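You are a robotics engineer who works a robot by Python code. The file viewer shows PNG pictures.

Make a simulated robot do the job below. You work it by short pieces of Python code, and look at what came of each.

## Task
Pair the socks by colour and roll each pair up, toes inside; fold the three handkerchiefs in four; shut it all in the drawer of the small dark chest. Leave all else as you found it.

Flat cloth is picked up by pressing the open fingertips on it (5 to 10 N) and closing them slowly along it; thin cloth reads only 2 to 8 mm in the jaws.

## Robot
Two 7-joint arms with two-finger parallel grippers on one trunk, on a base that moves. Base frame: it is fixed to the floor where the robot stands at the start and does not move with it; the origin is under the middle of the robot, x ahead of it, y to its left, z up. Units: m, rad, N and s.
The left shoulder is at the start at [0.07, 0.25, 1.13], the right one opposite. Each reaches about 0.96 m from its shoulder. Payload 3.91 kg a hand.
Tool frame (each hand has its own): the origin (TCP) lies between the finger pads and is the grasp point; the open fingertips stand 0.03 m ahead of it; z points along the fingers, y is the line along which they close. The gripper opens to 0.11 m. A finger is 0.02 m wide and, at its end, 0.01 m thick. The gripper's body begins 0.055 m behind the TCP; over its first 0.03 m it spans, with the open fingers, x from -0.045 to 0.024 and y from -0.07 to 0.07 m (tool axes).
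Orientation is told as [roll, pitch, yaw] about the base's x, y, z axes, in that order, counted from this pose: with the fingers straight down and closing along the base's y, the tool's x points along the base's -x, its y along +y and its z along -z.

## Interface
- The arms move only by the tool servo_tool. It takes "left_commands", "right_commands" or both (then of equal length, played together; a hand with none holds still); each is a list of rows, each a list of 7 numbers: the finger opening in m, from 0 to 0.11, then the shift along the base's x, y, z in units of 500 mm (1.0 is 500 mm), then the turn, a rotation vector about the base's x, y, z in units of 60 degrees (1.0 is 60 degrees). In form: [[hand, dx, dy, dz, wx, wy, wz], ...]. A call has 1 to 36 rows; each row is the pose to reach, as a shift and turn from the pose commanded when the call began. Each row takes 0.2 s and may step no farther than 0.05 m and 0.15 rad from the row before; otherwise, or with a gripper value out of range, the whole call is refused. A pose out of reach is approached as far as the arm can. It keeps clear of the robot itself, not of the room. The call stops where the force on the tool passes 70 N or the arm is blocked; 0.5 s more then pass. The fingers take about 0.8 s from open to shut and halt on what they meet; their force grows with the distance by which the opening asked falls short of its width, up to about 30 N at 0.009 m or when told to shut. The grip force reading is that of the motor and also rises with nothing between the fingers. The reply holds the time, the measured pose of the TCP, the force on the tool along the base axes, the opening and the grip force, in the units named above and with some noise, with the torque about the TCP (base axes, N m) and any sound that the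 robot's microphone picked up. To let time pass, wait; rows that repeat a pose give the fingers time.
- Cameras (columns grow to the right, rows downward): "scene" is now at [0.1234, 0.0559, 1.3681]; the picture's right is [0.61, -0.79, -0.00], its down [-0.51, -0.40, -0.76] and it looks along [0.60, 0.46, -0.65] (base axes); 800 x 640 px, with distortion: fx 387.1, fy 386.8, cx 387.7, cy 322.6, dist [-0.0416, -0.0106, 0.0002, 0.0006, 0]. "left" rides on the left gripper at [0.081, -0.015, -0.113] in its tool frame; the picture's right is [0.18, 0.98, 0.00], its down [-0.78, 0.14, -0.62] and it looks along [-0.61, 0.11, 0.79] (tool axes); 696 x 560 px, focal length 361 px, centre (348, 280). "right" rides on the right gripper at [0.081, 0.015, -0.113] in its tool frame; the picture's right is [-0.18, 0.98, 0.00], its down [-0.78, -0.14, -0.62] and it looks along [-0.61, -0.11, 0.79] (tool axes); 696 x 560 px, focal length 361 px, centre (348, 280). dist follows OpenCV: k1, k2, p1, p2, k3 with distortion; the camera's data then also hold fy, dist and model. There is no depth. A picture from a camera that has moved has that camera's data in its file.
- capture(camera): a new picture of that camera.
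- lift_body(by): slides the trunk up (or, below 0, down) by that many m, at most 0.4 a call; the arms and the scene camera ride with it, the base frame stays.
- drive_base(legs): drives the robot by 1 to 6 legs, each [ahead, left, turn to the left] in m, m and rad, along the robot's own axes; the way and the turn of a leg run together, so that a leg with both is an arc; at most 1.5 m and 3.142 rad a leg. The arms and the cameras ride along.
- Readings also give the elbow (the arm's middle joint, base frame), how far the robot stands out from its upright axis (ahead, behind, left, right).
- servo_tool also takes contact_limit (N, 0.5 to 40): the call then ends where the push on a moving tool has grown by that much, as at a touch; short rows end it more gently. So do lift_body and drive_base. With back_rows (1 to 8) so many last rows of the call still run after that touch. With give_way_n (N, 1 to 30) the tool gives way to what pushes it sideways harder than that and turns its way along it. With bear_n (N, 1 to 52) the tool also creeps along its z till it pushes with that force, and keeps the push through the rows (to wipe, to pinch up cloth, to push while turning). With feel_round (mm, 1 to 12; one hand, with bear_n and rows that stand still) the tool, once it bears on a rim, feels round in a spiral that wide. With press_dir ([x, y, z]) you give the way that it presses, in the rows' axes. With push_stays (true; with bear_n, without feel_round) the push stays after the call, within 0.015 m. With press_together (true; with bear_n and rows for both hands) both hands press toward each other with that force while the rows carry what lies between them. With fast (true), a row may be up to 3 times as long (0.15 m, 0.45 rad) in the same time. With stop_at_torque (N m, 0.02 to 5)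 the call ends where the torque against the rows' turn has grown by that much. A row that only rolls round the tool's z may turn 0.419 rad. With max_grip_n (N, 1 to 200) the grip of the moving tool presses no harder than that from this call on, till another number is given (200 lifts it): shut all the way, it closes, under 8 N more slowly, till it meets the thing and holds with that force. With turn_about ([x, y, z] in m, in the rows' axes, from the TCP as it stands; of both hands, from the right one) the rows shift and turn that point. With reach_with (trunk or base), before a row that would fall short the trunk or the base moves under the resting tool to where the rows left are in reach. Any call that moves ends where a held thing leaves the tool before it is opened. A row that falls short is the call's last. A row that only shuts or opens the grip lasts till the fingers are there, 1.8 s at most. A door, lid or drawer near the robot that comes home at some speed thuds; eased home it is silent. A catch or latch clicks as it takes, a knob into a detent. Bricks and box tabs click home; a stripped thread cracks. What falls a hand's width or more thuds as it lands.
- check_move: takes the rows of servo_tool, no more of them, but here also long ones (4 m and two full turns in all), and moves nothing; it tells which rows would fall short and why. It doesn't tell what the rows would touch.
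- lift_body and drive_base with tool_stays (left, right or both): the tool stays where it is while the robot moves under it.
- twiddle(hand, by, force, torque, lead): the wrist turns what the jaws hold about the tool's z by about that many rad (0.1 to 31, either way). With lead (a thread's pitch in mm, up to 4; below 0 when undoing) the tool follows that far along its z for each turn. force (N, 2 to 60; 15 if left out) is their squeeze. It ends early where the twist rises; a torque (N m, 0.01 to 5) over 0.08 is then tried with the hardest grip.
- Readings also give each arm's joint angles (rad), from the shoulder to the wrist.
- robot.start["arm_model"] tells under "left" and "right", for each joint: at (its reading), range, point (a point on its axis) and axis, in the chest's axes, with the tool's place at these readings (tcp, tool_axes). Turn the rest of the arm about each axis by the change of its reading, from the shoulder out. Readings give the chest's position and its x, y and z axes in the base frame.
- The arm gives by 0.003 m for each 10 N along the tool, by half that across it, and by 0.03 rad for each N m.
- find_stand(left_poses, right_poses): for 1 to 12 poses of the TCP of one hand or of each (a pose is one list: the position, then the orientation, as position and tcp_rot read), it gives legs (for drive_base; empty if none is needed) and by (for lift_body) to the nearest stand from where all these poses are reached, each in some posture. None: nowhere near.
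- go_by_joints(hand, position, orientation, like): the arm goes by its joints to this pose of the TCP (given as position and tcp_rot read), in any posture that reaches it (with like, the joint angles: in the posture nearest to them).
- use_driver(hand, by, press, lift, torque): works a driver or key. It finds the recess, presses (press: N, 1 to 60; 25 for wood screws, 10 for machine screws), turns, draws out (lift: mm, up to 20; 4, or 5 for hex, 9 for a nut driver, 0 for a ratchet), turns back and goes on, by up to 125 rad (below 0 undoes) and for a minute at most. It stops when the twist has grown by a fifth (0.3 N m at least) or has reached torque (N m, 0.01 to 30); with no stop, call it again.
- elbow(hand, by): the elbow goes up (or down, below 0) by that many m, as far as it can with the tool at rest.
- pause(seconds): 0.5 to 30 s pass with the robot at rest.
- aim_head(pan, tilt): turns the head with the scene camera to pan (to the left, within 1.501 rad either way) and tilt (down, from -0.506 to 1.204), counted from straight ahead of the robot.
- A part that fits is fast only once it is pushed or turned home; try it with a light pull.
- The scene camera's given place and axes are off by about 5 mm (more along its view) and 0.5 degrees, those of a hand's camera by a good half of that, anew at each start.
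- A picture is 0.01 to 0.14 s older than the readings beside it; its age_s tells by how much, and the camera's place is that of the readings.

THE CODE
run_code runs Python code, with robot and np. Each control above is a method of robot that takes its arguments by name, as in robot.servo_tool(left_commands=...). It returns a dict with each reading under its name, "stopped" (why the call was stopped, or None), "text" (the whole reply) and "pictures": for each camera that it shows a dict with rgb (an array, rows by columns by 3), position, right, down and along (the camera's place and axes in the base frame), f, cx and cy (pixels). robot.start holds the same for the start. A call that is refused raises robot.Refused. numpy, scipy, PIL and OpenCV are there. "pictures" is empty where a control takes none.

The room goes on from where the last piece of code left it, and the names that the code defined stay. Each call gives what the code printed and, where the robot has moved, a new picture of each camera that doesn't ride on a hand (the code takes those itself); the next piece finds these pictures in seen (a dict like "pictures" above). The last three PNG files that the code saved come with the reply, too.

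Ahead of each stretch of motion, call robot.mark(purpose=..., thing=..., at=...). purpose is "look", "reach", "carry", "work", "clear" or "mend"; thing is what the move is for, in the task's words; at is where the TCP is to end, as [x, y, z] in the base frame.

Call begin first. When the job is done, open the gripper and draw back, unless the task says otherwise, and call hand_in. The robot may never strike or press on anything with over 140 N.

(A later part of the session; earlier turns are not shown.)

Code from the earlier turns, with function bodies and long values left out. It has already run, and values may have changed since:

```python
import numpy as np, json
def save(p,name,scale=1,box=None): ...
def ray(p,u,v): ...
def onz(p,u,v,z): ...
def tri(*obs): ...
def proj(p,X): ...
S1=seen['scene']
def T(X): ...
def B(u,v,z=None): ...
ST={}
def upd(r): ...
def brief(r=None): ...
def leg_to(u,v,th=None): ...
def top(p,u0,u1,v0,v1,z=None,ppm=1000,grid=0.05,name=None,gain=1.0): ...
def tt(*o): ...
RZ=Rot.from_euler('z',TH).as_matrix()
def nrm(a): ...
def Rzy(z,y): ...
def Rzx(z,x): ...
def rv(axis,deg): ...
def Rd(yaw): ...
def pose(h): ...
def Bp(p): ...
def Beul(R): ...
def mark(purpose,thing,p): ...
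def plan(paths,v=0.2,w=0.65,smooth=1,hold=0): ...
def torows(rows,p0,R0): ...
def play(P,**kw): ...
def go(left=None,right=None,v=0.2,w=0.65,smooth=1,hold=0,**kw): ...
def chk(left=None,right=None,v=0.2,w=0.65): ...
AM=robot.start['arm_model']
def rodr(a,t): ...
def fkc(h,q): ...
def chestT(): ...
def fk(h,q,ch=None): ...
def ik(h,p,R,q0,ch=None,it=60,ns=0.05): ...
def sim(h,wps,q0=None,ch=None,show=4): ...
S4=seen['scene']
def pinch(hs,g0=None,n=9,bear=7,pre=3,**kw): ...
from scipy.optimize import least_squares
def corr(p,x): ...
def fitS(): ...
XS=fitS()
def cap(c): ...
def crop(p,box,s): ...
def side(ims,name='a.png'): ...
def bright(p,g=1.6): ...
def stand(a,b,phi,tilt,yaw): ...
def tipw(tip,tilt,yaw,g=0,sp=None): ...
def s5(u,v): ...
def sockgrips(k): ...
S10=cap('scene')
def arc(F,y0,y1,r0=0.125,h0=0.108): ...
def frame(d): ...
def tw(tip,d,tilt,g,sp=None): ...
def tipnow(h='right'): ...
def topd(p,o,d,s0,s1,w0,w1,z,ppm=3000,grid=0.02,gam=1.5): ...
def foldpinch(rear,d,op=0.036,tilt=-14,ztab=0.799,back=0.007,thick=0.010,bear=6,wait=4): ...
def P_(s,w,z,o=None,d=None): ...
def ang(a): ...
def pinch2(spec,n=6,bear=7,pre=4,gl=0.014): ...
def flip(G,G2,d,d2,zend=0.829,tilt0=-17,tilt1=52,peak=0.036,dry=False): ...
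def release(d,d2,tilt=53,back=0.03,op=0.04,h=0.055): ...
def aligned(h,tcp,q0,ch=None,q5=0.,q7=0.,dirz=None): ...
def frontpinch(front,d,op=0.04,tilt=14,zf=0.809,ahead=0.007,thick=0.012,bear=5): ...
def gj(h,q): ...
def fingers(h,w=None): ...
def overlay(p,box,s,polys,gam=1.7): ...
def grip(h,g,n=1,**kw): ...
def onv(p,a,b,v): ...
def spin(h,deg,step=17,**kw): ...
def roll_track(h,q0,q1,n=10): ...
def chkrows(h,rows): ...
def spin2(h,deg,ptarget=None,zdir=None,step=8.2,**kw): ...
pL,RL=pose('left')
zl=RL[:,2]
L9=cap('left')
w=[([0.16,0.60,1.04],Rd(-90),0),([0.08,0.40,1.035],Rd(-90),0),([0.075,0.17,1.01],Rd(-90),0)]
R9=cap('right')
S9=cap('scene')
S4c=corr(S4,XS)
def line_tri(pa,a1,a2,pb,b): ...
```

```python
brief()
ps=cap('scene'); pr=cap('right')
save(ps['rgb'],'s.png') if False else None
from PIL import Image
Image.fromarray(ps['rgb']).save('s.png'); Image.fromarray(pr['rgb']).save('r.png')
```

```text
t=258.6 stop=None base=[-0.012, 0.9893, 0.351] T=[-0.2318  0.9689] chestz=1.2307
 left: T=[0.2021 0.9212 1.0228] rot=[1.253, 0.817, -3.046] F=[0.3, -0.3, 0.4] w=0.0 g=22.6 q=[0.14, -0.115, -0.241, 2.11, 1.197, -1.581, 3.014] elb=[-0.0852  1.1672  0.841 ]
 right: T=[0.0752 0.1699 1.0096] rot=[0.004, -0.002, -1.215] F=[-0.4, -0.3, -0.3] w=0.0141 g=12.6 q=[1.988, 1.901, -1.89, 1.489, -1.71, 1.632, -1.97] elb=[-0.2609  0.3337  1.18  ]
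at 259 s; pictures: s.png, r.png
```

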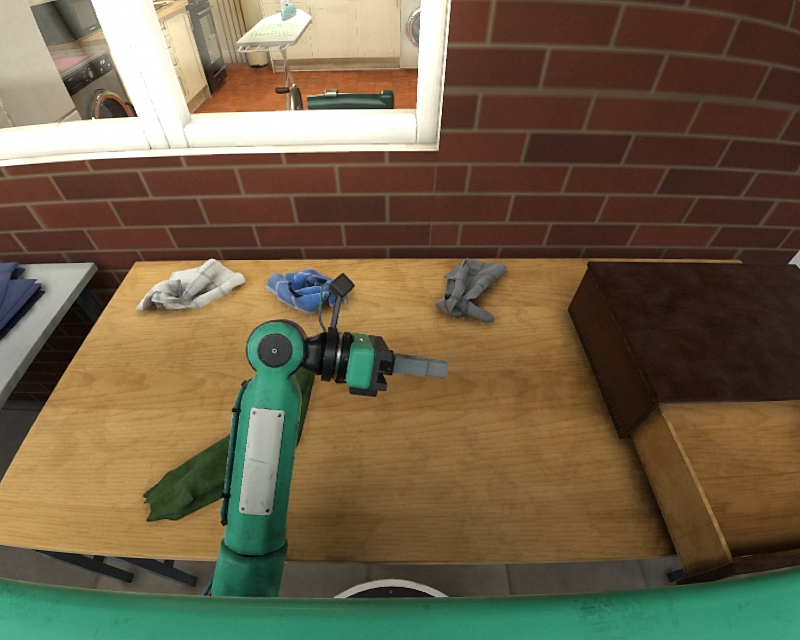

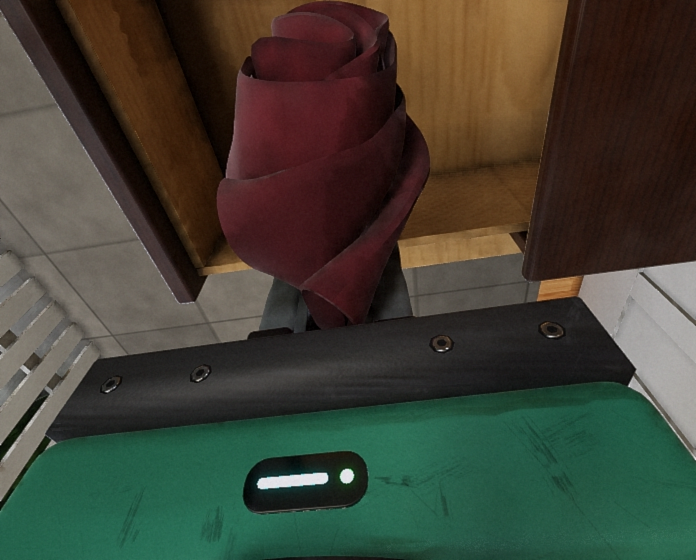

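```python
# drawer walls from the right cam
for nm,(x,y,z) in dict(sidewall_top_in1=(205,266,0.915),sidewall_top_in2=(520,230,0.915),floor_corner1=(420,205,0.828),floor2=(535,160,0.828),chesttop_corner=(525,278,0.945),chesttop_e=(570,0,0.945),front_top=(197,300,0.93),front_top2=(30,0,0.93)).items():
    print(nm,np.round(T(onz(pr,x,y,z)),3))
print(np.round(T(pr['position']),3))
for nm,(x,y) in dict(a=(218,185),b=(430,160),c=(240,80),d=(398,80),e=(330,3)).items():
    print(nm,np.round(T(onz(pr,x,y,1.0)),3),np.round(T(onz(pr,x,y,1.015)),3))
```

```text
sidewall_top_in1 [-0.033  0.121  0.915]
sidewall_top_in2 [0.183 0.112 0.915]
floor_corner1 [0.131 0.096 0.828]
floor2 [0.226 0.12  0.828]
chesttop_corner [0.177 0.096 0.945]
chesttop_e [0.177 0.235 0.945]
front_top [-0.042  0.104  0.93 ]
front_top2 [-0.039  0.273  0.93 ]
[0.092 0.251 1.122]
a [0.038 0.207 1.   ] [0.044 0.213 1.015]
b [0.112 0.203 1.   ] [0.11  0.209 1.015]
c [0.057 0.237 1.   ] [0.061 0.239 1.015]
d [0.104 0.229 1.   ] [0.102 0.232 1.015]
e [0.087 0.25  1.   ] [0.088 0.251 1.015]
at 259 s; pictures: none, as the robot has not moved
```

```python
Rr=rv([0,1,0],-15)@Rd(-90)
print(np.round(Rr,2))
pe=np.array([0.100,0.175,0.870])
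sim('right',[((0.09,0.175,0.95),Rr),(pe,Rr)])
mark('carry','red pair of socks',pe)
r=go(right=[((0.088,0.175,0.94),Rr,0.0,0.15),(pe,Rr,0.0,0.09)],hold=1)
brief()
pr=cap('right');save(pr,'r.png')
```

```text
[[-0.    0.97  0.26]
 [ 1.    0.    0.  ]
 [-0.    0.26 -0.97]]
   [0.09  0.175 0.95 ] q [ 1.95  1.97 -2.    1.53 -1.61  1.24 -2.  ] err 0.000 0.00 elb [-0.29  0.34  1.17]
   [0.1   0.175 0.87 ] q [ 1.83  1.87 -2.19  1.44 -1.48  0.95 -2.03] err 0.000 0.00 elb [-0.26  0.33  1.19]
t=260.8 stop=None base=[-0.012, 0.9893, 0.351] T=[-0.2318  0.9689] chestz=1.2305
 left: T=[0.2021 0.9212 1.0229] rot=[1.255, 0.817, -3.046] F=[0.6, -0.5, 0.3] w=0.0 g=23.1 q=[0.14, -0.115, -0.241, 2.11, 1.197, -1.581, 3.016] elb=[-0.0852  1.1672  0.841 ]
 right: T=[0.0995 0.1754 0.8699] rot=[0.259, 0.002, -1.22] F=[-0.5, -0.1, 1.2] w=0.0141 g=12.1 q=[2.101, 1.946, -2.306, 1.438, -1.611, 1.082, -2.032] elb=[-0.2688  0.3407  1.1519]
at 261 s; pictures: scene, r.png
```

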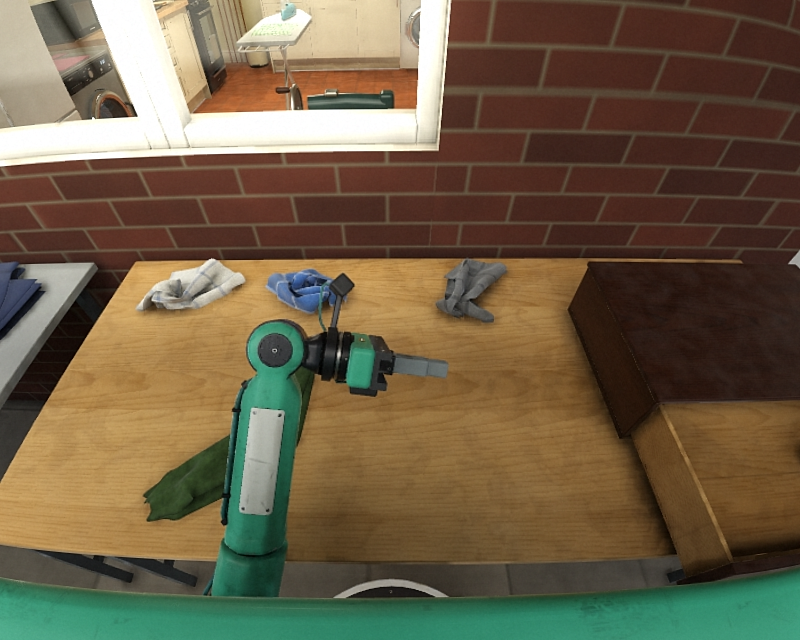

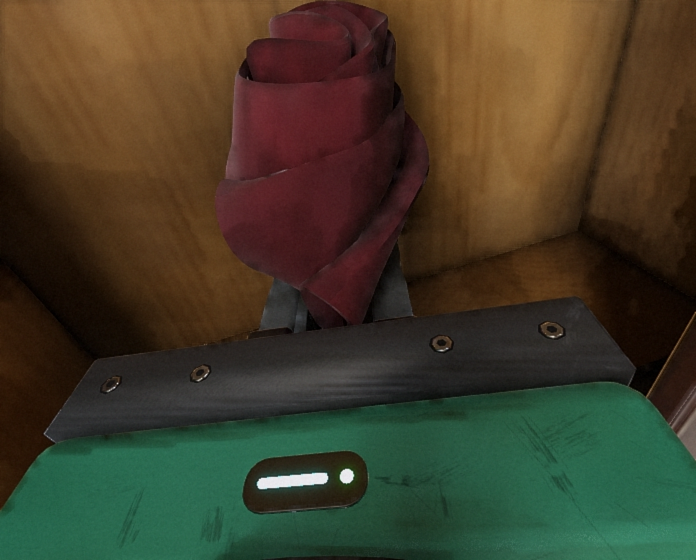

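```python
mark('clear','red pair of socks',(0.085,0.172,0.93))
p,R=pose('right')
rows=[(p+np.array([0,0,-0.004])*min(1,k/2),R,g) for k,g in enumerate([0.0,0.018,0.026,0.034,0.042,0.05,0.058,0.064],1)]
r=play({'right':rows},max_grip_n=200)
brief()
pr=cap('right');save(bright(pr,1.5),'r.png')
```

```text
t=262.6 stop=None base=[-0.0119, 0.9893, 0.351] T=[-0.2317  0.9688] chestz=1.2305
 left: T=[0.2022 0.9212 1.0229] rot=[1.255, 0.817, -3.046] F=[0.4, -0.1, 0.4] w=0.0 g=23.1 q=[0.14, -0.115, -0.241, 2.11, 1.197, -1.581, 3.016] elb=[-0.0852  1.1672  0.841 ]
 right: T=[0.0998 0.1758 0.8662] rot=[0.256, 0.0, -1.218] F=[-0.1, 0.2, 1.7] w=0.0642 g=0.0 q=[2.098, 1.941, -2.316, 1.435, -1.609, 1.068, -2.032] elb=[-0.2679  0.3404  1.1529]
at 263 s; pictures: scene, r.png
```

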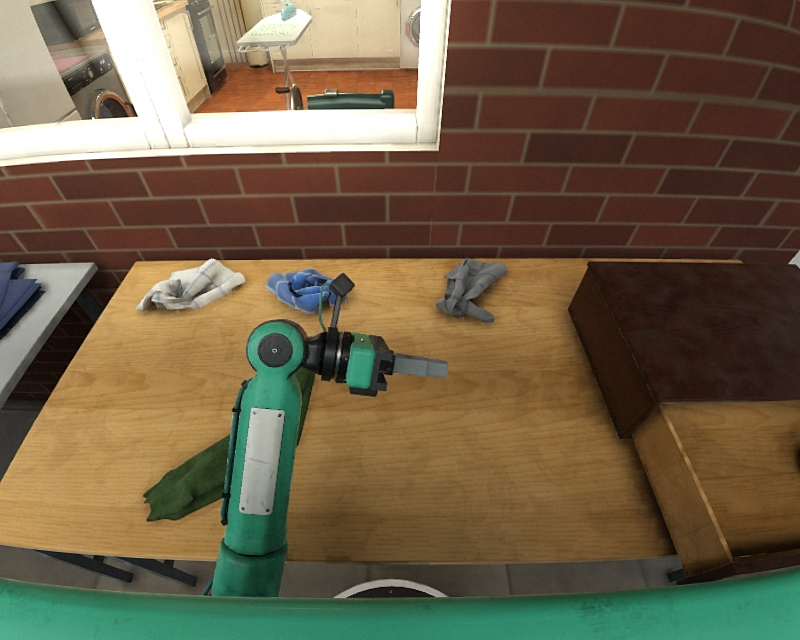

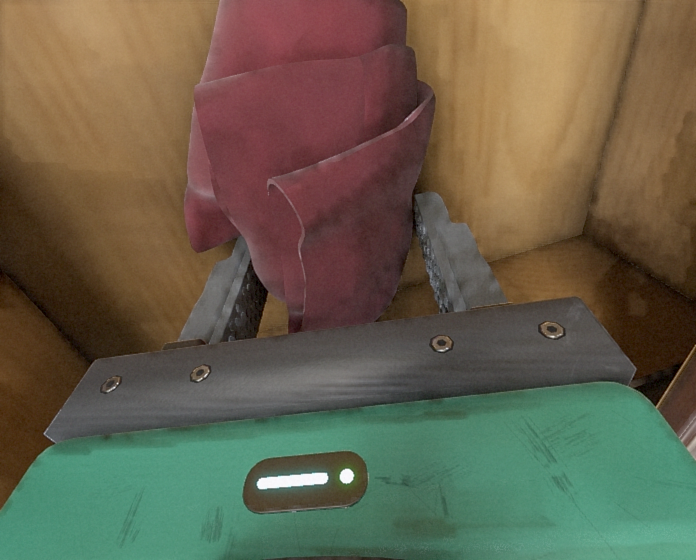

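```python
mark('clear','red pair of socks',(0.06,0.22,1.02))
r=go(right=[((0.096,0.174,0.882),Rr,0.076,0.08),((0.084,0.174,0.93),Rr,0.076,0.14),((0.06,0.22,1.02),Rd(-90),0.06,0.2)])
brief()
pr=cap('right');save(bright(pr,1.5),'r.png')
```

```text
t=265.0 stop=None base=[-0.012, 0.9893, 0.351] T=[-0.2318  0.9689] chestz=1.2308
 left: T=[0.2023 0.9209 1.0228] rot=[1.255, 0.817, -3.046] F=[0.5, -0.3, 0.4] w=0.0 g=22.8 q=[0.14, -0.115, -0.241, 2.11, 1.197, -1.58, 3.014] elb=[-0.0852  1.1672  0.841 ]
 right: T=[0.0596 0.2193 1.02  ] rot=[0.002, -0.005, -1.22] F=[-0.6, -0.3, 0.1] w=0.0597 g=0.0 q=[1.953, 1.981, -1.827, 1.689, -1.714, 1.679, -1.852] elb=[-0.2909  0.3445  1.173 ]
at 265 s; pictures: scene, r.png
```

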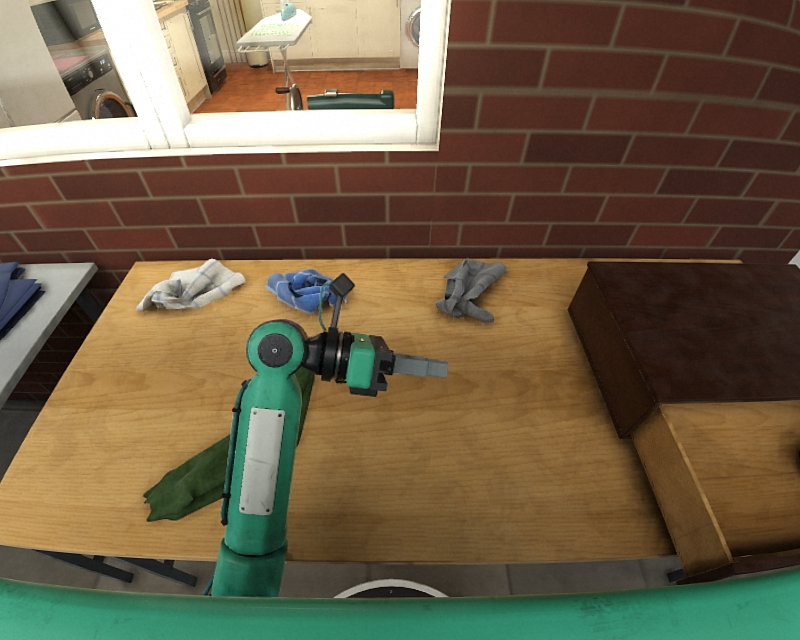

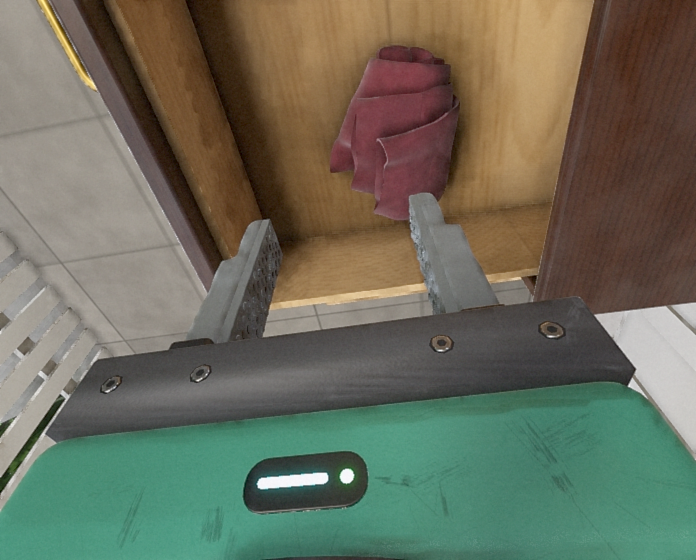

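```python
save(bright(pr,1.5),'a.png',4,(300,20,490,240))
I=top(bright(pr,1.5),-0.05,0.2,0.1,0.35,z=0.855,ppm=3000,grid=0.02,name='b.png')
PRED=pr
```

```text
at 265 s; pictures: a.png, b.png
```

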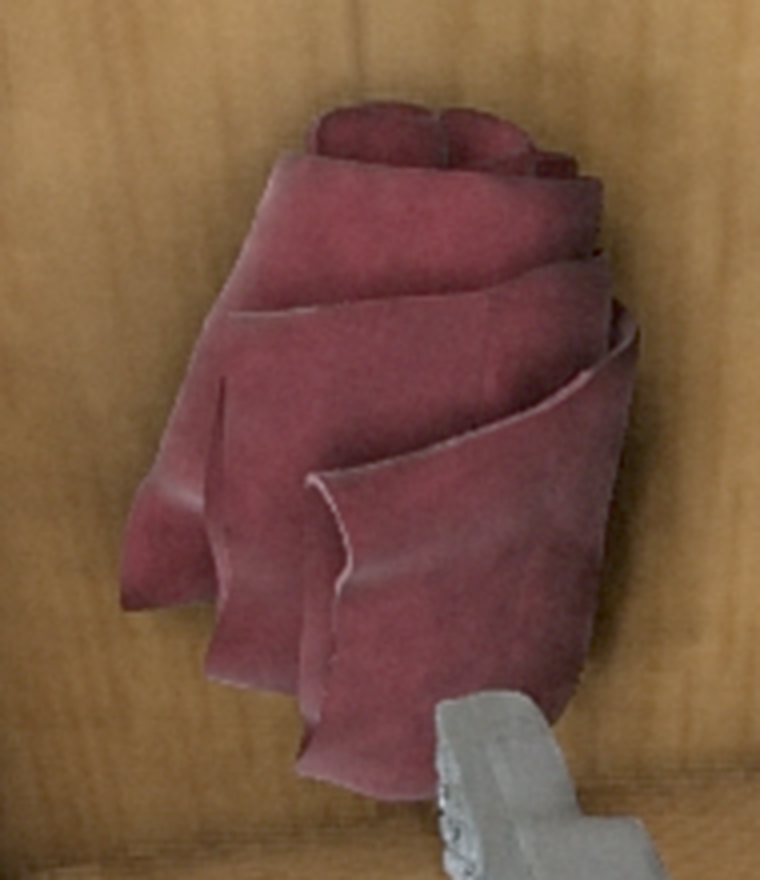

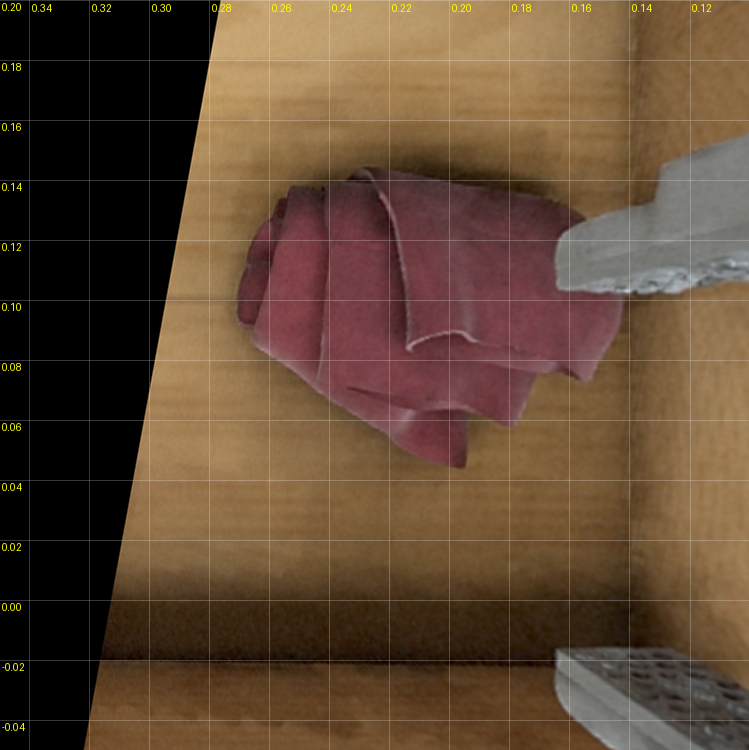

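```python
print(np.round(AM['left']['range'],2))
qA=[1.09,0.426,-1.673,1.917,-2.38,0,-2.85]
p,R,P,A=fk('left',qA);print(np.round(p,3),np.round(R,2),np.round(P,3),sep='\n')
print(np.round(chestT()[0],3))
print({k:v for k,v in ST.items() if 'out' in k or 'stand' in k})
print(list(ST.keys()))
```

```text
[[-1.15  2.97]
 [-0.4   2.57]
 [-2.57  2.57]
 [ 0.03  2.51]
 [-2.86  2.86]
 [-2.01  2.01]
 [-3.    3.  ]]
[0.199 0.807 0.979]
[[-0.    1.    0.02]
 [ 0.12  0.02 -0.99]
 [-0.99  0.   -0.12]]
[[-0.161  1.138  1.232]
 [-0.161  1.214  1.232]
 [-0.064  1.263  1.182]
 [ 0.169  1.361  1.059]
 [ 0.189  1.245  1.035]
 [ 0.194  0.995  1.003]
 [ 0.196  0.941  0.996]]
[-0.228  0.966  1.231]
{'stands out': [0.52, 0.29, 0.31, 0.8], "right joints allow a turn about the tool's z of": [4.887, -1.047], "left joints allow a turn about the tool's z of": [6.109, 0.0], 'left hand out of reach, approached as far as the arm can': "row 11 (row 11: the arm would meet the robot's body; short by 0.0 m and 0.227 rad)"}
['stopped', 'clock', 'left_position', 'left_tcp_rot', 'left_force', 'left_ft_torque', 'left_width', 'left_gripper_force', 'left_joint angles', 'left_elbow', 'right_position', 'right_tcp_rot', 'right_force', 'right_ft_torque', 'right_width', 'right_gripper_force', 'right_joint angles', 'right_elbow', 'trunk travel left (down, up)', 'robot x, y, heading', 'stands out', 'chest position', 'chest axes', 'head pan, tilt', "right joints allow a turn about the tool's z of", 'left_mean force', 'right_mean force', 'stopped in row 5 (right hand)', 'stopped in row 6 (right hand)', "left joints allow a turn about the tool's z of", 'left hand out of reach, approached as far as the arm can']
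at 265 s; pictures: none, as the robot has not moved
```

```python
def chat(ub,vb,z=1.231): return (ub+0.004,vb-0.003,z)
def aligned2(h,tcp,zdir,q0,q5,camup=True,ch=None):
    zdir=nrm(zdir)
    def f(x):
        p,R,P,A=fk(h,list(x)+[q5,0,0],ch);return np.r_[p-tcp,0.3*(R[2,2]-zdir[2])]
    o=least_squares(f,q0[:4]);return o.x
for vb in (1.30,1.33,1.36):
    ch=chat(-0.232,vb)
    q,p,R,P,e=aligned('left',np.array([0.15,1.20,0.93]),qA,ch,1.25,2.9,-np.sin(np.radians(8)))
    print(vb,np.round(q,2),np.round(R[:,2],2),np.round(R[:,0],2),np.round(P[3],3),round(e,4))
ch=chat(-0.232,1.34)
qH,pH,RH,P,e=aligned('left',np.array([0.15,1.20,0.93]),qA,ch,1.25,2.9,-np.sin(np.radians(8)))
for s in(-0.1,0.1):
    q0=qH.copy();q0[5]=s
    print('branch',s)
    sim('left',[((0.15,1.25,0.94),None),((0.15,1.35,0.96),None),((0.15,1.48,1.0),None)],q0=q0,ch=ch)
```

```text
1.3 [ 0.91  0.59 -1.66  2.04  1.25  0.    2.9 ] [ 0.05 -0.99 -0.14] [ 0.14 -0.13  0.98] [0.109 1.751 1.021] 0.0
1.33 [ 0.94  0.51 -1.69  1.99  1.25  0.    2.9 ] [ 0.01 -0.99 -0.14] [ 0.11 -0.14  0.98] [0.128 1.753 1.02 ] 0.0
1.36 [ 0.97  0.43 -1.7   1.93  1.25  0.    2.9 ] [-0.02 -0.99 -0.14] [ 0.09 -0.14  0.99] [0.144 1.753 1.02 ] 0.0
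branch -0.1
   [0.15 1.25 0.94] q [ 1.03  0.61 -1.71  2.06  1.69 -0.1   2.51] err 0.000 0.00 elb [0.13 1.8  1.05]
   [0.15 1.35 0.96] q [ 0.77  0.88 -1.36  2.17  2.02 -0.38  2.1 ] err 0.000 0.00 elb [0.03 1.88 1.04]
   [0.15 1.48 1.  ] q [ 0.51  1.2  -0.97  2.22  2.4  -0.66  1.79] err 0.000 0.00 elb [-0.07  1.95  1.1 ]
branch 0.1
   [0.15 1.25 0.94] q [ 1.13  0.57 -1.93  2.03  1.28  0.3   2.93] err 0.000 0.00 elb [0.15 1.79 1.08]
   [0.15 1.35 0.96] q [ 1.57  0.63 -2.46  2.14  1.29  0.69  2.97] err 0.000 0.05 elb [0.17 1.81 1.22]
   [0.15 1.48 1.  ] q [ 1.91  0.96 -2.54  2.24  0.89  0.81  2.97] err 0.100 0.61 elb [0.07 1.91 1.3 ]
at 265 s; pictures: none, as the robot has not moved
```

```python
p0=robot.start['pictures']['scene'];save(p0,'a.png')
print(np.round(T(p0['position']),3))
pics=[k for k,v in globals().items() if isinstance(v,dict) and 'rgb' in v and v['rgb'].shape[1]==800]
for k in pics:
    v=globals()[k];print(k,np.round(T(v['position']),2),np.round(RZ.T@np.array(v['along']),2))
```

```text
[-0.427  0.046  1.368]
S0 [-0.43  0.05  1.37] [ 0.73  0.23 -0.65]
S1 [-0.46  0.1   1.38] [ 0.46  0.72 -0.52]
S2 [-0.36  0.59  1.36] [ 0.73 -0.   -0.68]
S3 [-0.36  0.58  1.46] [ 0.73 -0.   -0.68]
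S4 [-0.36  0.58  1.46] [ 0.73 -0.   -0.68]
S5 [-0.19  1.1   1.46] [ 0.66  0.   -0.75]
S6 [-0.19  1.1   1.46] [ 0.66  0.   -0.75]
S7 [-0.19  1.1   1.46] [ 0.66  0.   -0.75]
S [-0.19  1.11  1.45] [ 0.66  0.   -0.75]
S8 [-0.19  1.11  1.45] [ 0.66  0.   -0.75]
S9 [-0.09  0.97  1.45] [ 0.66 -0.   -0.75]
S5c [-0.19  1.11  1.45] [ 0.66  0.   -0.75]
S10 [-0.17  1.36  1.45] [ 0.66 -0.   -0.75]
S9a [-0.09  0.97  1.45] [ 0.66 -0.   -0.75]
S4c [-0.36  0.58  1.46] [ 0.73 -0.01 -0.68]
ps [-0.09  0.97  1.45] [ 0.66 -0.   -0.75]
p0 [-0.43  0.05  1.37] [ 0.73  0.23 -0.65]
at 265 s; pictures: a.png
```

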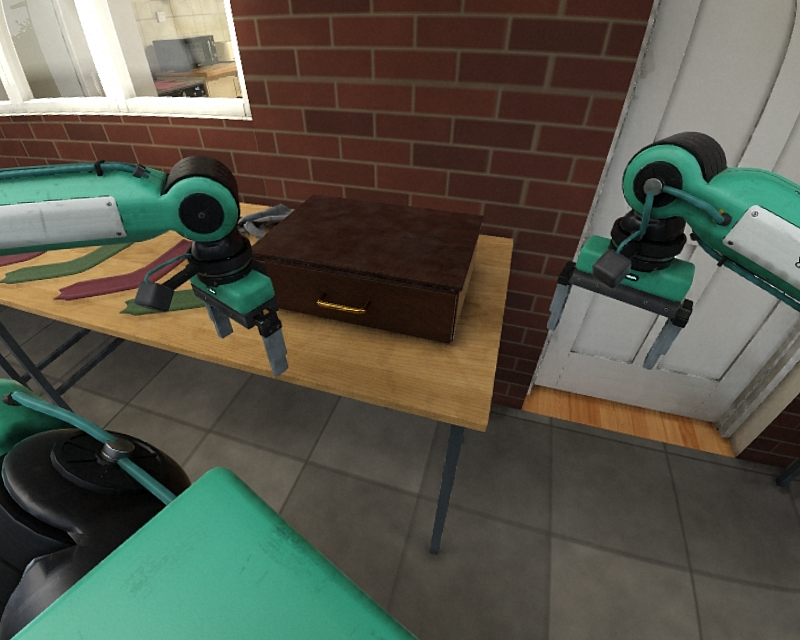

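```python
save(S1,'a.png');save(S10,'b.png')
```

```text
at 265 s; pictures: a.png, b.png
```

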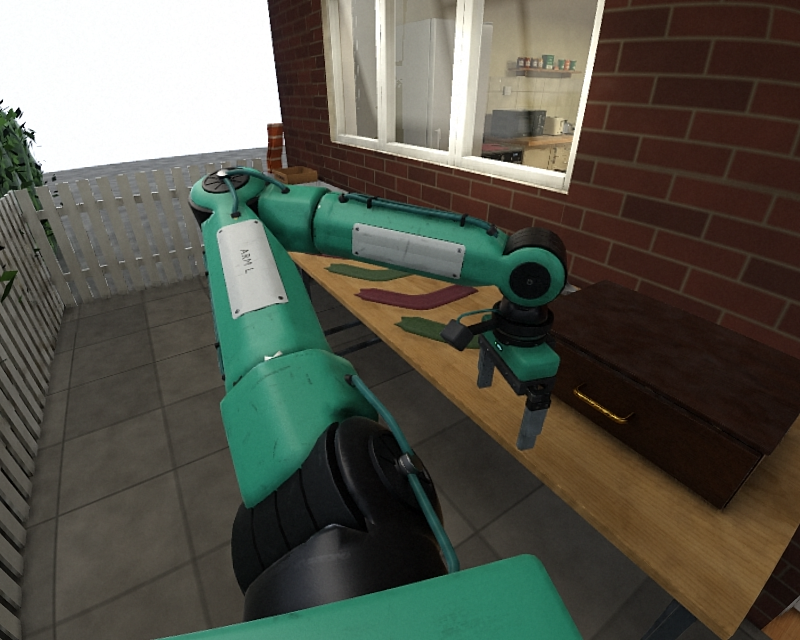

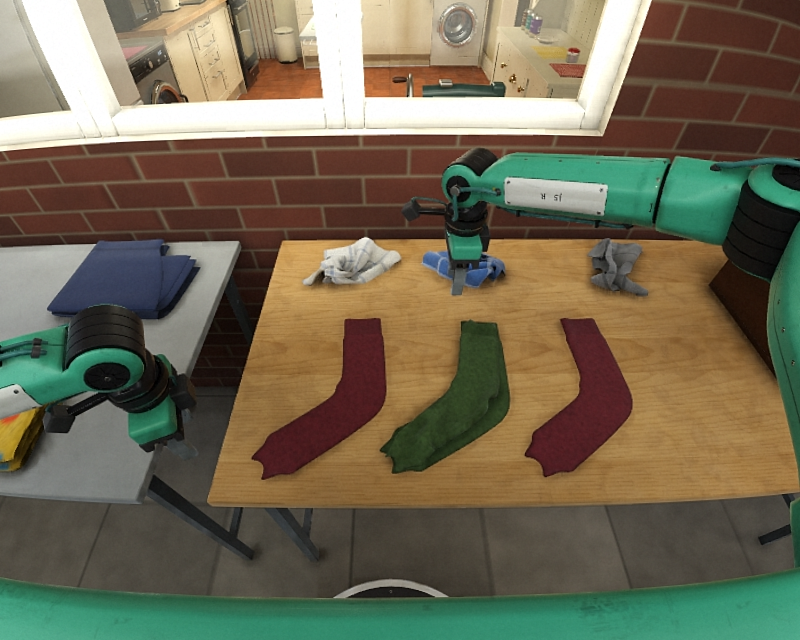

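```python
ch=chat(-0.232,1.34)
RH=Rzx((0,-np.cos(np.radians(8)),-np.sin(np.radians(8))),(0,0,1))
q0=qH.copy();q0[5]=-0.1
qW=sim('left',[((0.15,1.25,0.94),RH),((0.13,1.35,0.96),RH),((0.10,1.48,1.0),RH)],q0=q0,ch=ch)
qc=np.array(ST['left_joint angles'])
for k in np.linspace(0,1,7):
    p,R,P,A=fk('left',qc+(qW-qc)*k);print(np.round(p,3),np.round(R[:,2],2),'elb',np.round(P[3],3),'wr',np.round(P[5],3))
print(leg_to(-0.232,1.34))
```

```text
[0.15 1.25 0.94] q [ 1.2   0.56 -1.96  2.05  1.37  0.22  2.79] err 0.000 0.00 elb [0.16 1.78 1.1 ]
   [0.13 1.35 0.96] q [ 1.47  0.75 -2.29  2.21  1.18  0.42  2.97] err 0.000 0.00 elb [0.14 1.85 1.19]
   [0.1  1.48 1.  ] q [ 1.96  1.07 -2.54  2.37  0.73  0.61  2.97] err 0.103 0.61 elb [0.03 1.93 1.29]
[0.2   0.92  1.024] [-0.02 -0.98 -0.22] elb [-0.086  1.164  0.842] wr [0.203 1.105 1.065]
[0.192 0.849 1.098] [ 0.03 -0.97 -0.24] elb [0.026 1.236 0.879] wr [0.186 1.033 1.144]
[0.157 0.815 1.109] [ 0.03 -0.97 -0.24] elb [0.112 1.309 0.955] wr [0.151 1.    1.155]
[0.136 0.834 1.08 ] [-0.01 -0.97 -0.25] elb [0.157 1.38  1.056] wr [0.137 1.018 1.128]
[0.137 0.899 1.054] [-0.04 -0.97 -0.25] elb [0.155 1.448 1.16 ] wr [0.144 1.083 1.101]
[0.141 0.988 1.058] [-0.04 -0.98 -0.18] elb [0.109 1.509 1.246] wr [0.149 1.174 1.093]
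[0.128 1.074 1.092] [-0.02 -1.   -0.01] elb [0.032 1.559 1.295] wr [0.131 1.264 1.094]
[-0.000513697307814642, 0.37111950063750015, 0.0014848070353906673]
at 265 s; pictures: none, as the robot has not moved
```

```python
qW,e,a,P=ik('left',np.array([0.10,1.48,1.0]),RH,[0.45,1.1,-0.85,2.25,2.1,-0.75,2.1],ch,ns=0.0)
print(np.round(qW,2),e,a,np.round(P[3],3))
for k in np.linspace(0,1,7):
    p,R,P,A=fk('left',qc+(qW-qc)*k);print(np.round(p,3),np.round(R[:,2],2),'elb',np.round(P[3],3),'wr',np.round(P[5],3))
sim('left',[((0.12,1.40,0.97),RH),((0.14,1.30,0.945),RH),((0.15,1.20,0.93),RH)],q0=qW,ch=ch)
```

```text
[ 0.09  1.2  -0.65  2.33  2.41 -0.63  1.58] 1.1102230246251565e-16 2.198545641944603e-16 [-0.131  1.953  1.078]
[0.2   0.92  1.024] [-0.02 -0.98 -0.22] elb [-0.086  1.164  0.842] wr [0.203 1.105 1.065]
[0.178 0.946 1.018] [-0.07 -0.98 -0.18] elb [-0.089  1.25   0.84 ] wr [0.191 1.133 1.052]
[0.153 0.975 1.013] [-0.12 -0.98 -0.14] elb [-0.095  1.335  0.856] wr [0.176 1.162 1.04 ]
[0.13  1.006 1.01 ] [-0.15 -0.98 -0.11] elb [-0.103  1.413  0.89 ] wr [0.16  1.192 1.03 ]
[0.113 1.038 1.008] [-0.15 -0.98 -0.09] elb [-0.112  1.483  0.94 ] wr [0.141 1.225 1.024]
[0.103 1.072 1.005] [-0.1  -0.99 -0.09] elb [-0.121  1.54   1.004] wr [0.121 1.26  1.022]
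[0.1   1.109 1.   ] [-0.   -0.99 -0.14] elb [-0.13   1.582  1.079] wr [0.1   1.297 1.026]
   [0.12 1.4  0.97] q [ 0.28  0.94 -0.87  2.26  2.04 -0.56  1.86] err 0.000 0.00 elb [-0.08  1.9   1.  ]
   [0.14  1.3   0.945] q [ 0.45  0.68 -1.1   2.13  1.73 -0.46  2.12] err 0.000 0.00 elb [-0.01  1.82  0.95]
   [0.15 1.2  0.93] q [ 0.52  0.43 -1.2   1.97  1.45 -0.42  2.35] err 0.000 0.00 elb [0.03 1.74 0.91]
at 265 s; pictures: none, as the robot has not moved
```

```python
THING='green pair of socks'
mark('reach',THING,(0.10,1.48,1.0))
r=gj('left',qW)
print(r['stopped'])
if not r['stopped']:
    r=upd(robot.drive_base(legs=[leg_to(-0.232,1.34)]))
brief()
S11=cap('scene');top(S11,0.0,0.72,0.95,1.65,ppm=1200,name='a.png')
```

```text
None
t=271.0 stop=None base=[-0.1395, 1.3373, 0.357] T=[-0.2313  1.3395] chestz=1.2304
 left: T=[0.0988 1.4817 1.0003] rot=[0.007, 1.426, 1.93] F=[0.5, -0.3, 0.1] w=0.0 g=22.3 q=[0.091, 1.194, -0.648, 2.34, 2.381, -0.625, 1.606] elb=[-0.1314  1.9601  1.0748]
 right: T=[0.0618 0.5923 1.0186] rot=[0.002, -0.004, -1.217] F=[-0.1, 0.0, 0.0] w=0.0597 g=0.1 q=[1.953, 1.977, -1.831, 1.682, -1.712, 1.676, -1.854] elb=[-0.2883  0.7166  1.174 ]
at 271 s; pictures: scene, a.png
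```

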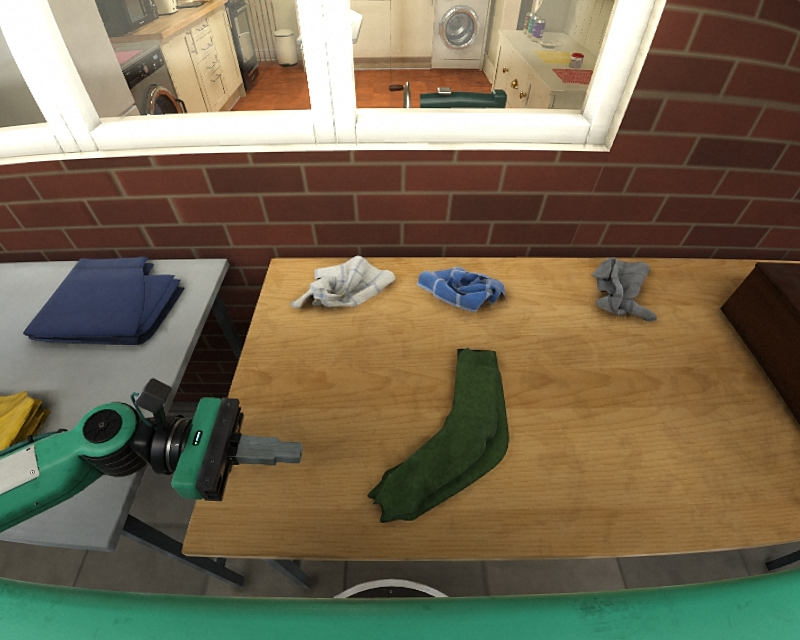

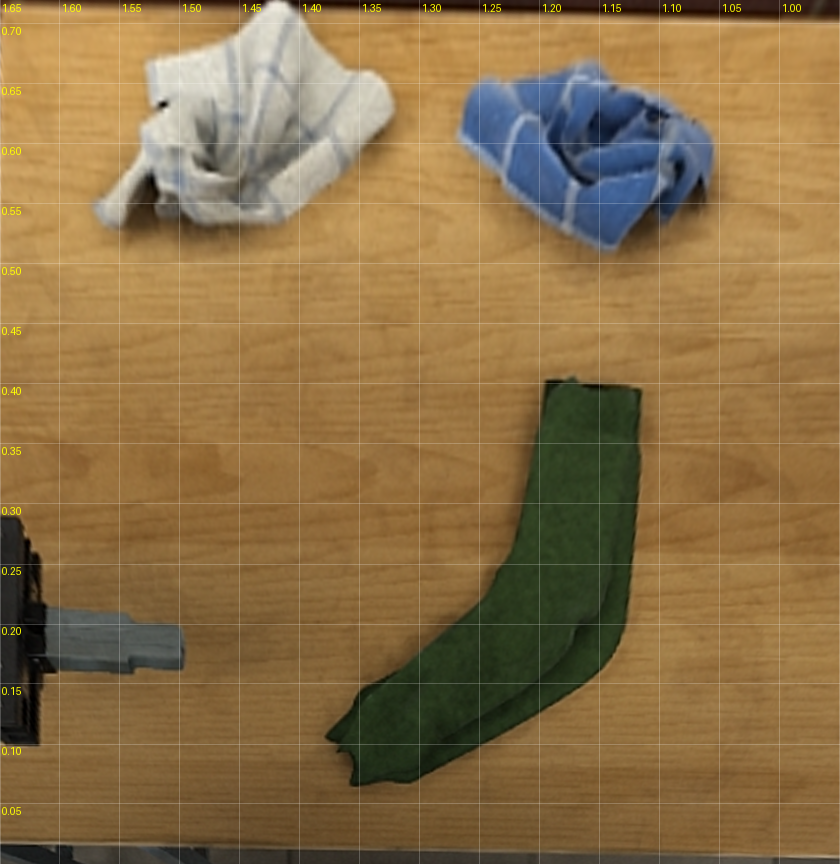

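```python
pl=cap('left');side([crop(bright(pl,1.5),(0,0,696,560),1)],'a.png')
d=nrm([0.47,-0.88,0]);c=np.array([0.087,1.365,0])+0.08*d;c[2]=0.806
Rp=Rd(28)
print(np.round(c,3),np.round(Rp[:,1],2),np.round(Rp[:,0],2))
sim('right',[((0.20,0.95,0.99),Rd(-35)),((0.15,1.26,0.90),Rd(22)),(c+[0,0,0.03],Rp),((0.17,1.25,0.93),Rd(50)),((0.24,1.19,1.02),Rd(90)),((0.15,1.19,1.02),Rd(90)),((0.15,1.19,0.98),Rd(90))])
top(bright(S11,1.6),0.04,0.24,1.18,1.42,ppm=3500,grid=0.02,name='b.png')
```

```text
[0.125 1.294 0.806] [-0.47  0.88  0.  ] [-0.88 -0.47  0.  ]
   [0.2  0.95 0.99] q [ 1.55  1.38 -1.7   2.19 -1.66  1.46 -1.72] err 0.000 0.00 elb [-0.07  0.7   1.22]
   [0.15 1.26 0.9 ] q [ 1.36  0.55 -1.8   2.21 -1.91  1.42 -1.82] err 0.000 0.00 elb [0.18 0.9  1.15]
   [0.125 1.294 0.836] q [ 1.26  0.43 -1.89  2.13 -2.06  1.37 -1.83] err 0.000 0.00 elb [0.19 0.94 1.11]
   [0.17 1.25 0.93] q [ 1.5   0.57 -1.84  2.2  -1.8   1.37 -2.35] err 0.000 0.00 elb [0.18 0.89 1.2 ]
   [0.24 1.19 1.02] q [ 1.69  0.73 -1.77  2.11 -1.55  1.43 -2.97] err 0.000 0.37 elb [0.15 0.84 1.26]
   [0.15 1.19 1.02] q [ 1.71  0.77 -1.79  2.37 -1.59  1.42 -2.97] err 0.000 0.30 elb [0.14 0.82 1.27]
   [0.15 1.19 0.98] q [ 1.73  0.73 -1.94  2.35 -1.68  1.3  -2.97] err 0.000 0.14 elb [0.14 0.83 1.27]
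at 271 s; pictures: a.png, b.png
```

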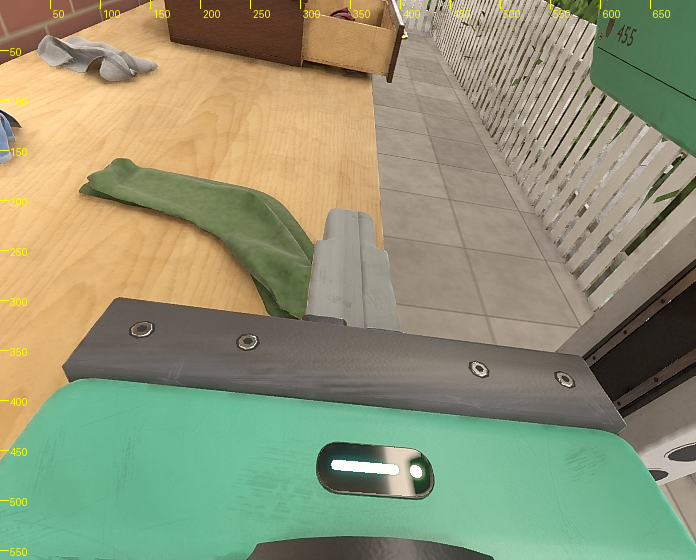

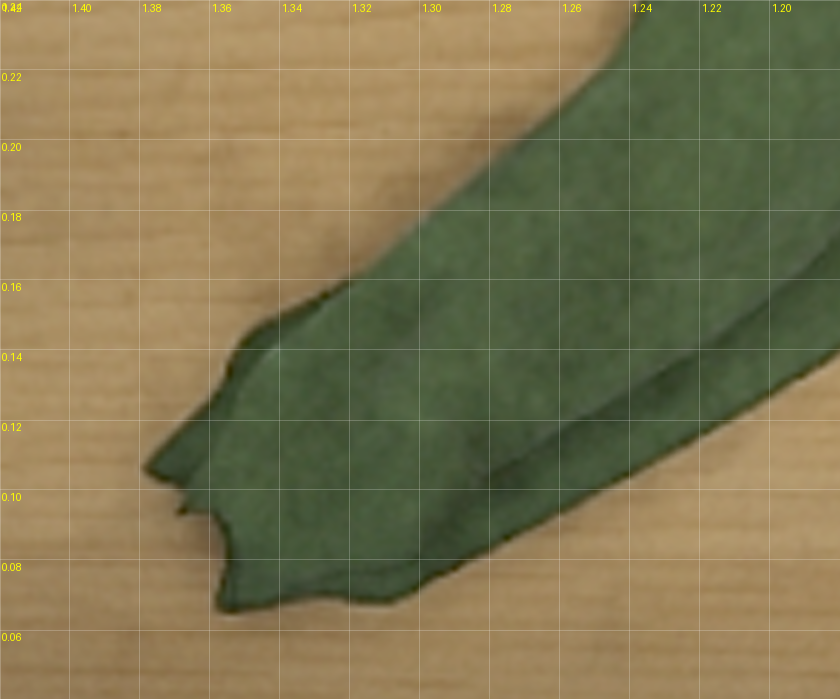

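```python
c=np.array([0.1255,1.294,0.807])
mark('reach',THING,c+[0,0,0.03])
r=go(right=[((0.20,0.95,0.99),Rd(-35),0.05,0.24),((0.145,1.265,0.90),Rd(22),0.05,0.24),(c+[0,0,0.05],Rp,0.05,0.15),(c+[0,0,0.03],Rp,0.05,0.08)],w=0.7)
pr=cap('right');save(bright(pr,1.5),'a.png')
r=pinch2({'right':(0,0,0)},n=8,bear=8,pre=4)
brief()
pr=cap('right');save(bright(pr,1.5),'b.png')
```

```text
t=285.8 stop=None base=[-0.1395, 1.3372, 0.357] T=[-0.2313  1.3394] chestz=1.2301
 left: T=[0.0984 1.4844 1.0001] rot=[0.005, 1.429, 1.927] F=[0.4, -0.3, 0.5] w=0.0 g=22.9 q=[0.079, 1.192, -0.635, 2.344, 2.374, -0.627, 1.611] elb=[-0.1328  1.9592  1.0742]
 right: T=[0.1246 1.2965 0.8337] rot=[-0.003, -0.002, 0.845] F=[-0.1, -0.5, 7.7] w=0.0081 g=7.8 q=[1.457, 0.347, -2.1, 2.143, -2.0, 1.171, -1.719] elb=[0.2179 0.9714 1.177 ]
at 286 s; pictures: scene, a.png, b.png
```

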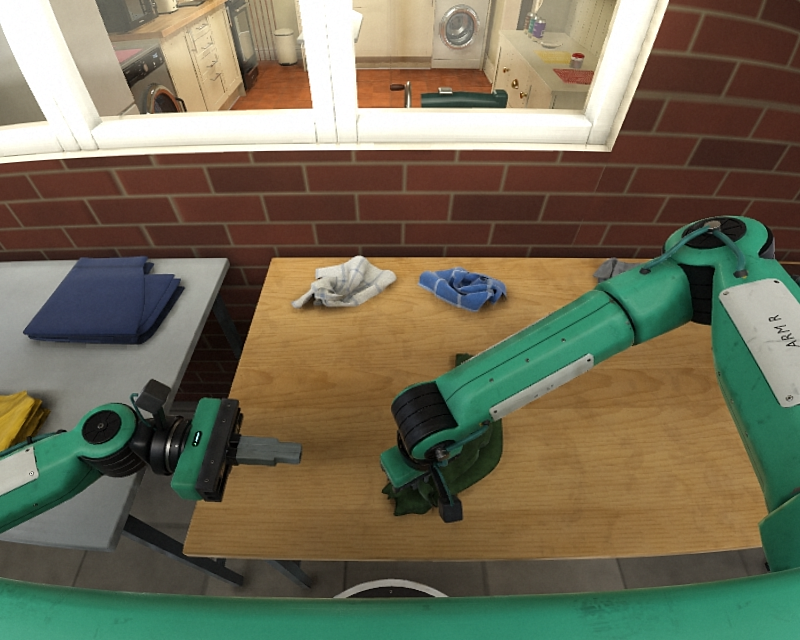

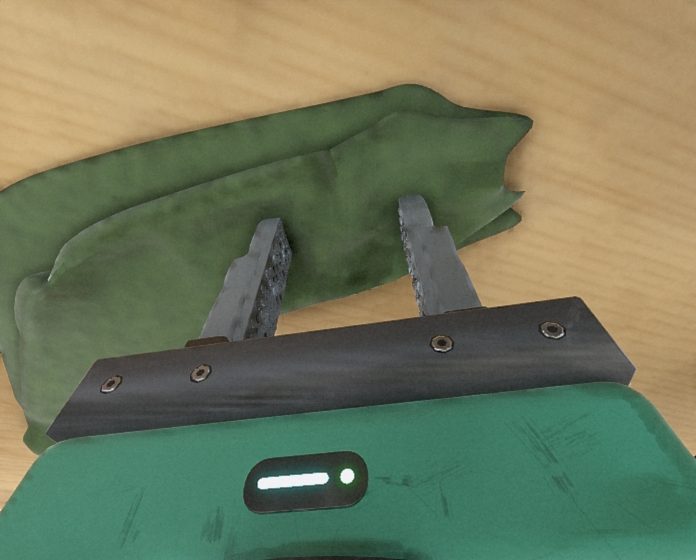

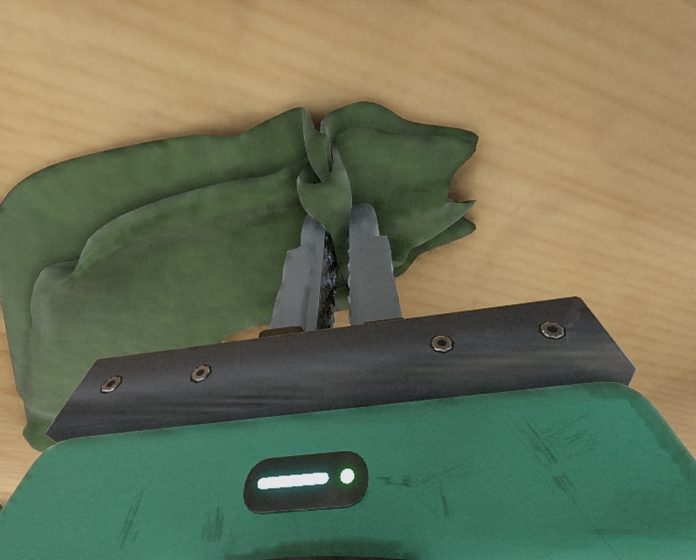

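```python
pe=np.array([0.225,1.20,0.995])
mark('work',THING,pe)
r=go(right=[((0.135,1.28,0.885),Rd(34),0.0,0.12),((0.175,1.235,0.955),Rd(55),0.0,0.14),(pe,Rd(76),0.0,0.12)],hold=1)
brief()
pr=cap('right');pl=cap('left');save(bright(pr,1.5),'a.png');save(bright(pl,1.5),'b.png')
```

```text
t=288.6 stop=None base=[-0.1395, 1.3372, 0.357] T=[-0.2313  1.3394] chestz=1.2295
 left: T=[0.0986 1.484  1.0003] rot=[0.004, 1.429, 1.927] F=[0.8, -0.7, 0.5] w=0.0 g=23.0 q=[0.079, 1.194, -0.634, 2.347, 2.375, -0.625, 1.613] elb=[-0.1328  1.9592  1.0742]
 right: T=[0.2231 1.2005 0.9897] rot=[0.005, 0.003, 1.656] F=[-0.3, -0.2, -0.2] w=0.0075 g=6.0 q=[1.803, 0.682, -1.981, 2.159, -1.56, 1.257, -3.007] elb=[0.1553 0.8539 1.296 ]
at 289 s; pictures: scene, a.png, b.png
```

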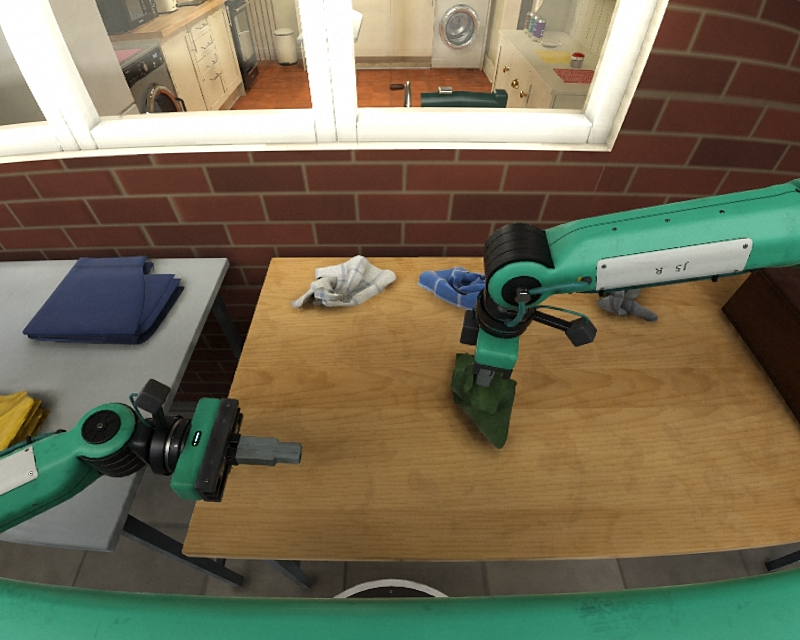

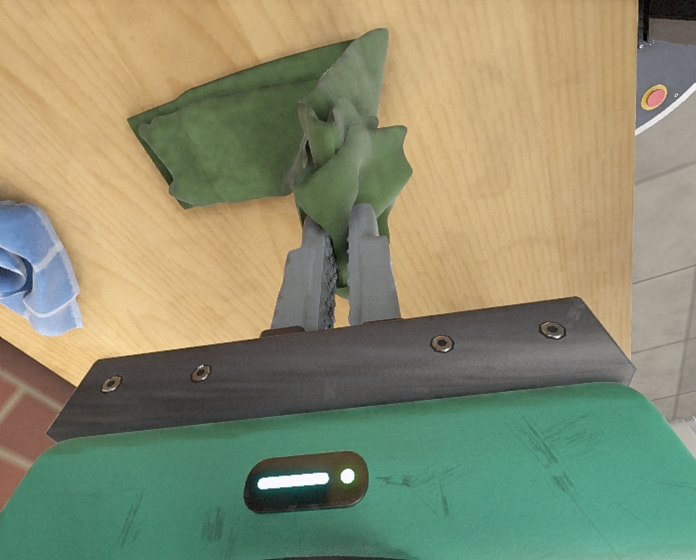

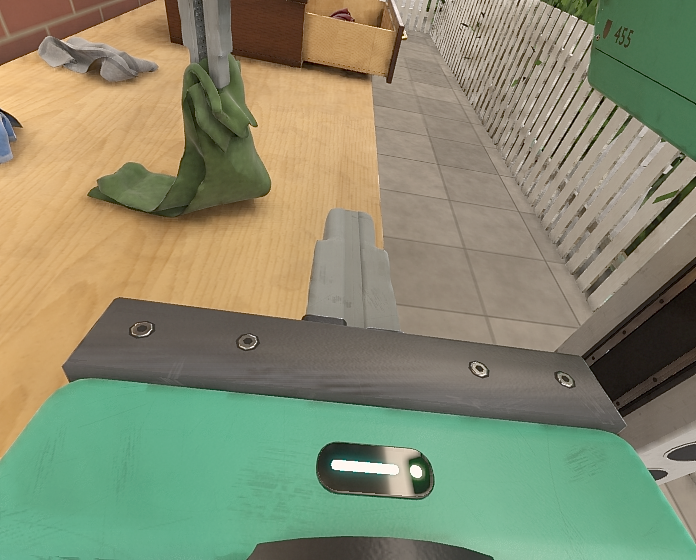

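```python
ps=cap('scene')
side([crop(bright(pl,1.6),(150,30,300,230),4),crop(bright(pr,1.6),(270,20,430,260),3.3)],'a.png')
side([crop(bright(ps,1.8),(440,340,540,460),6)],'b.png')
```

```text
at 289 s; pictures: a.png, b.png
```

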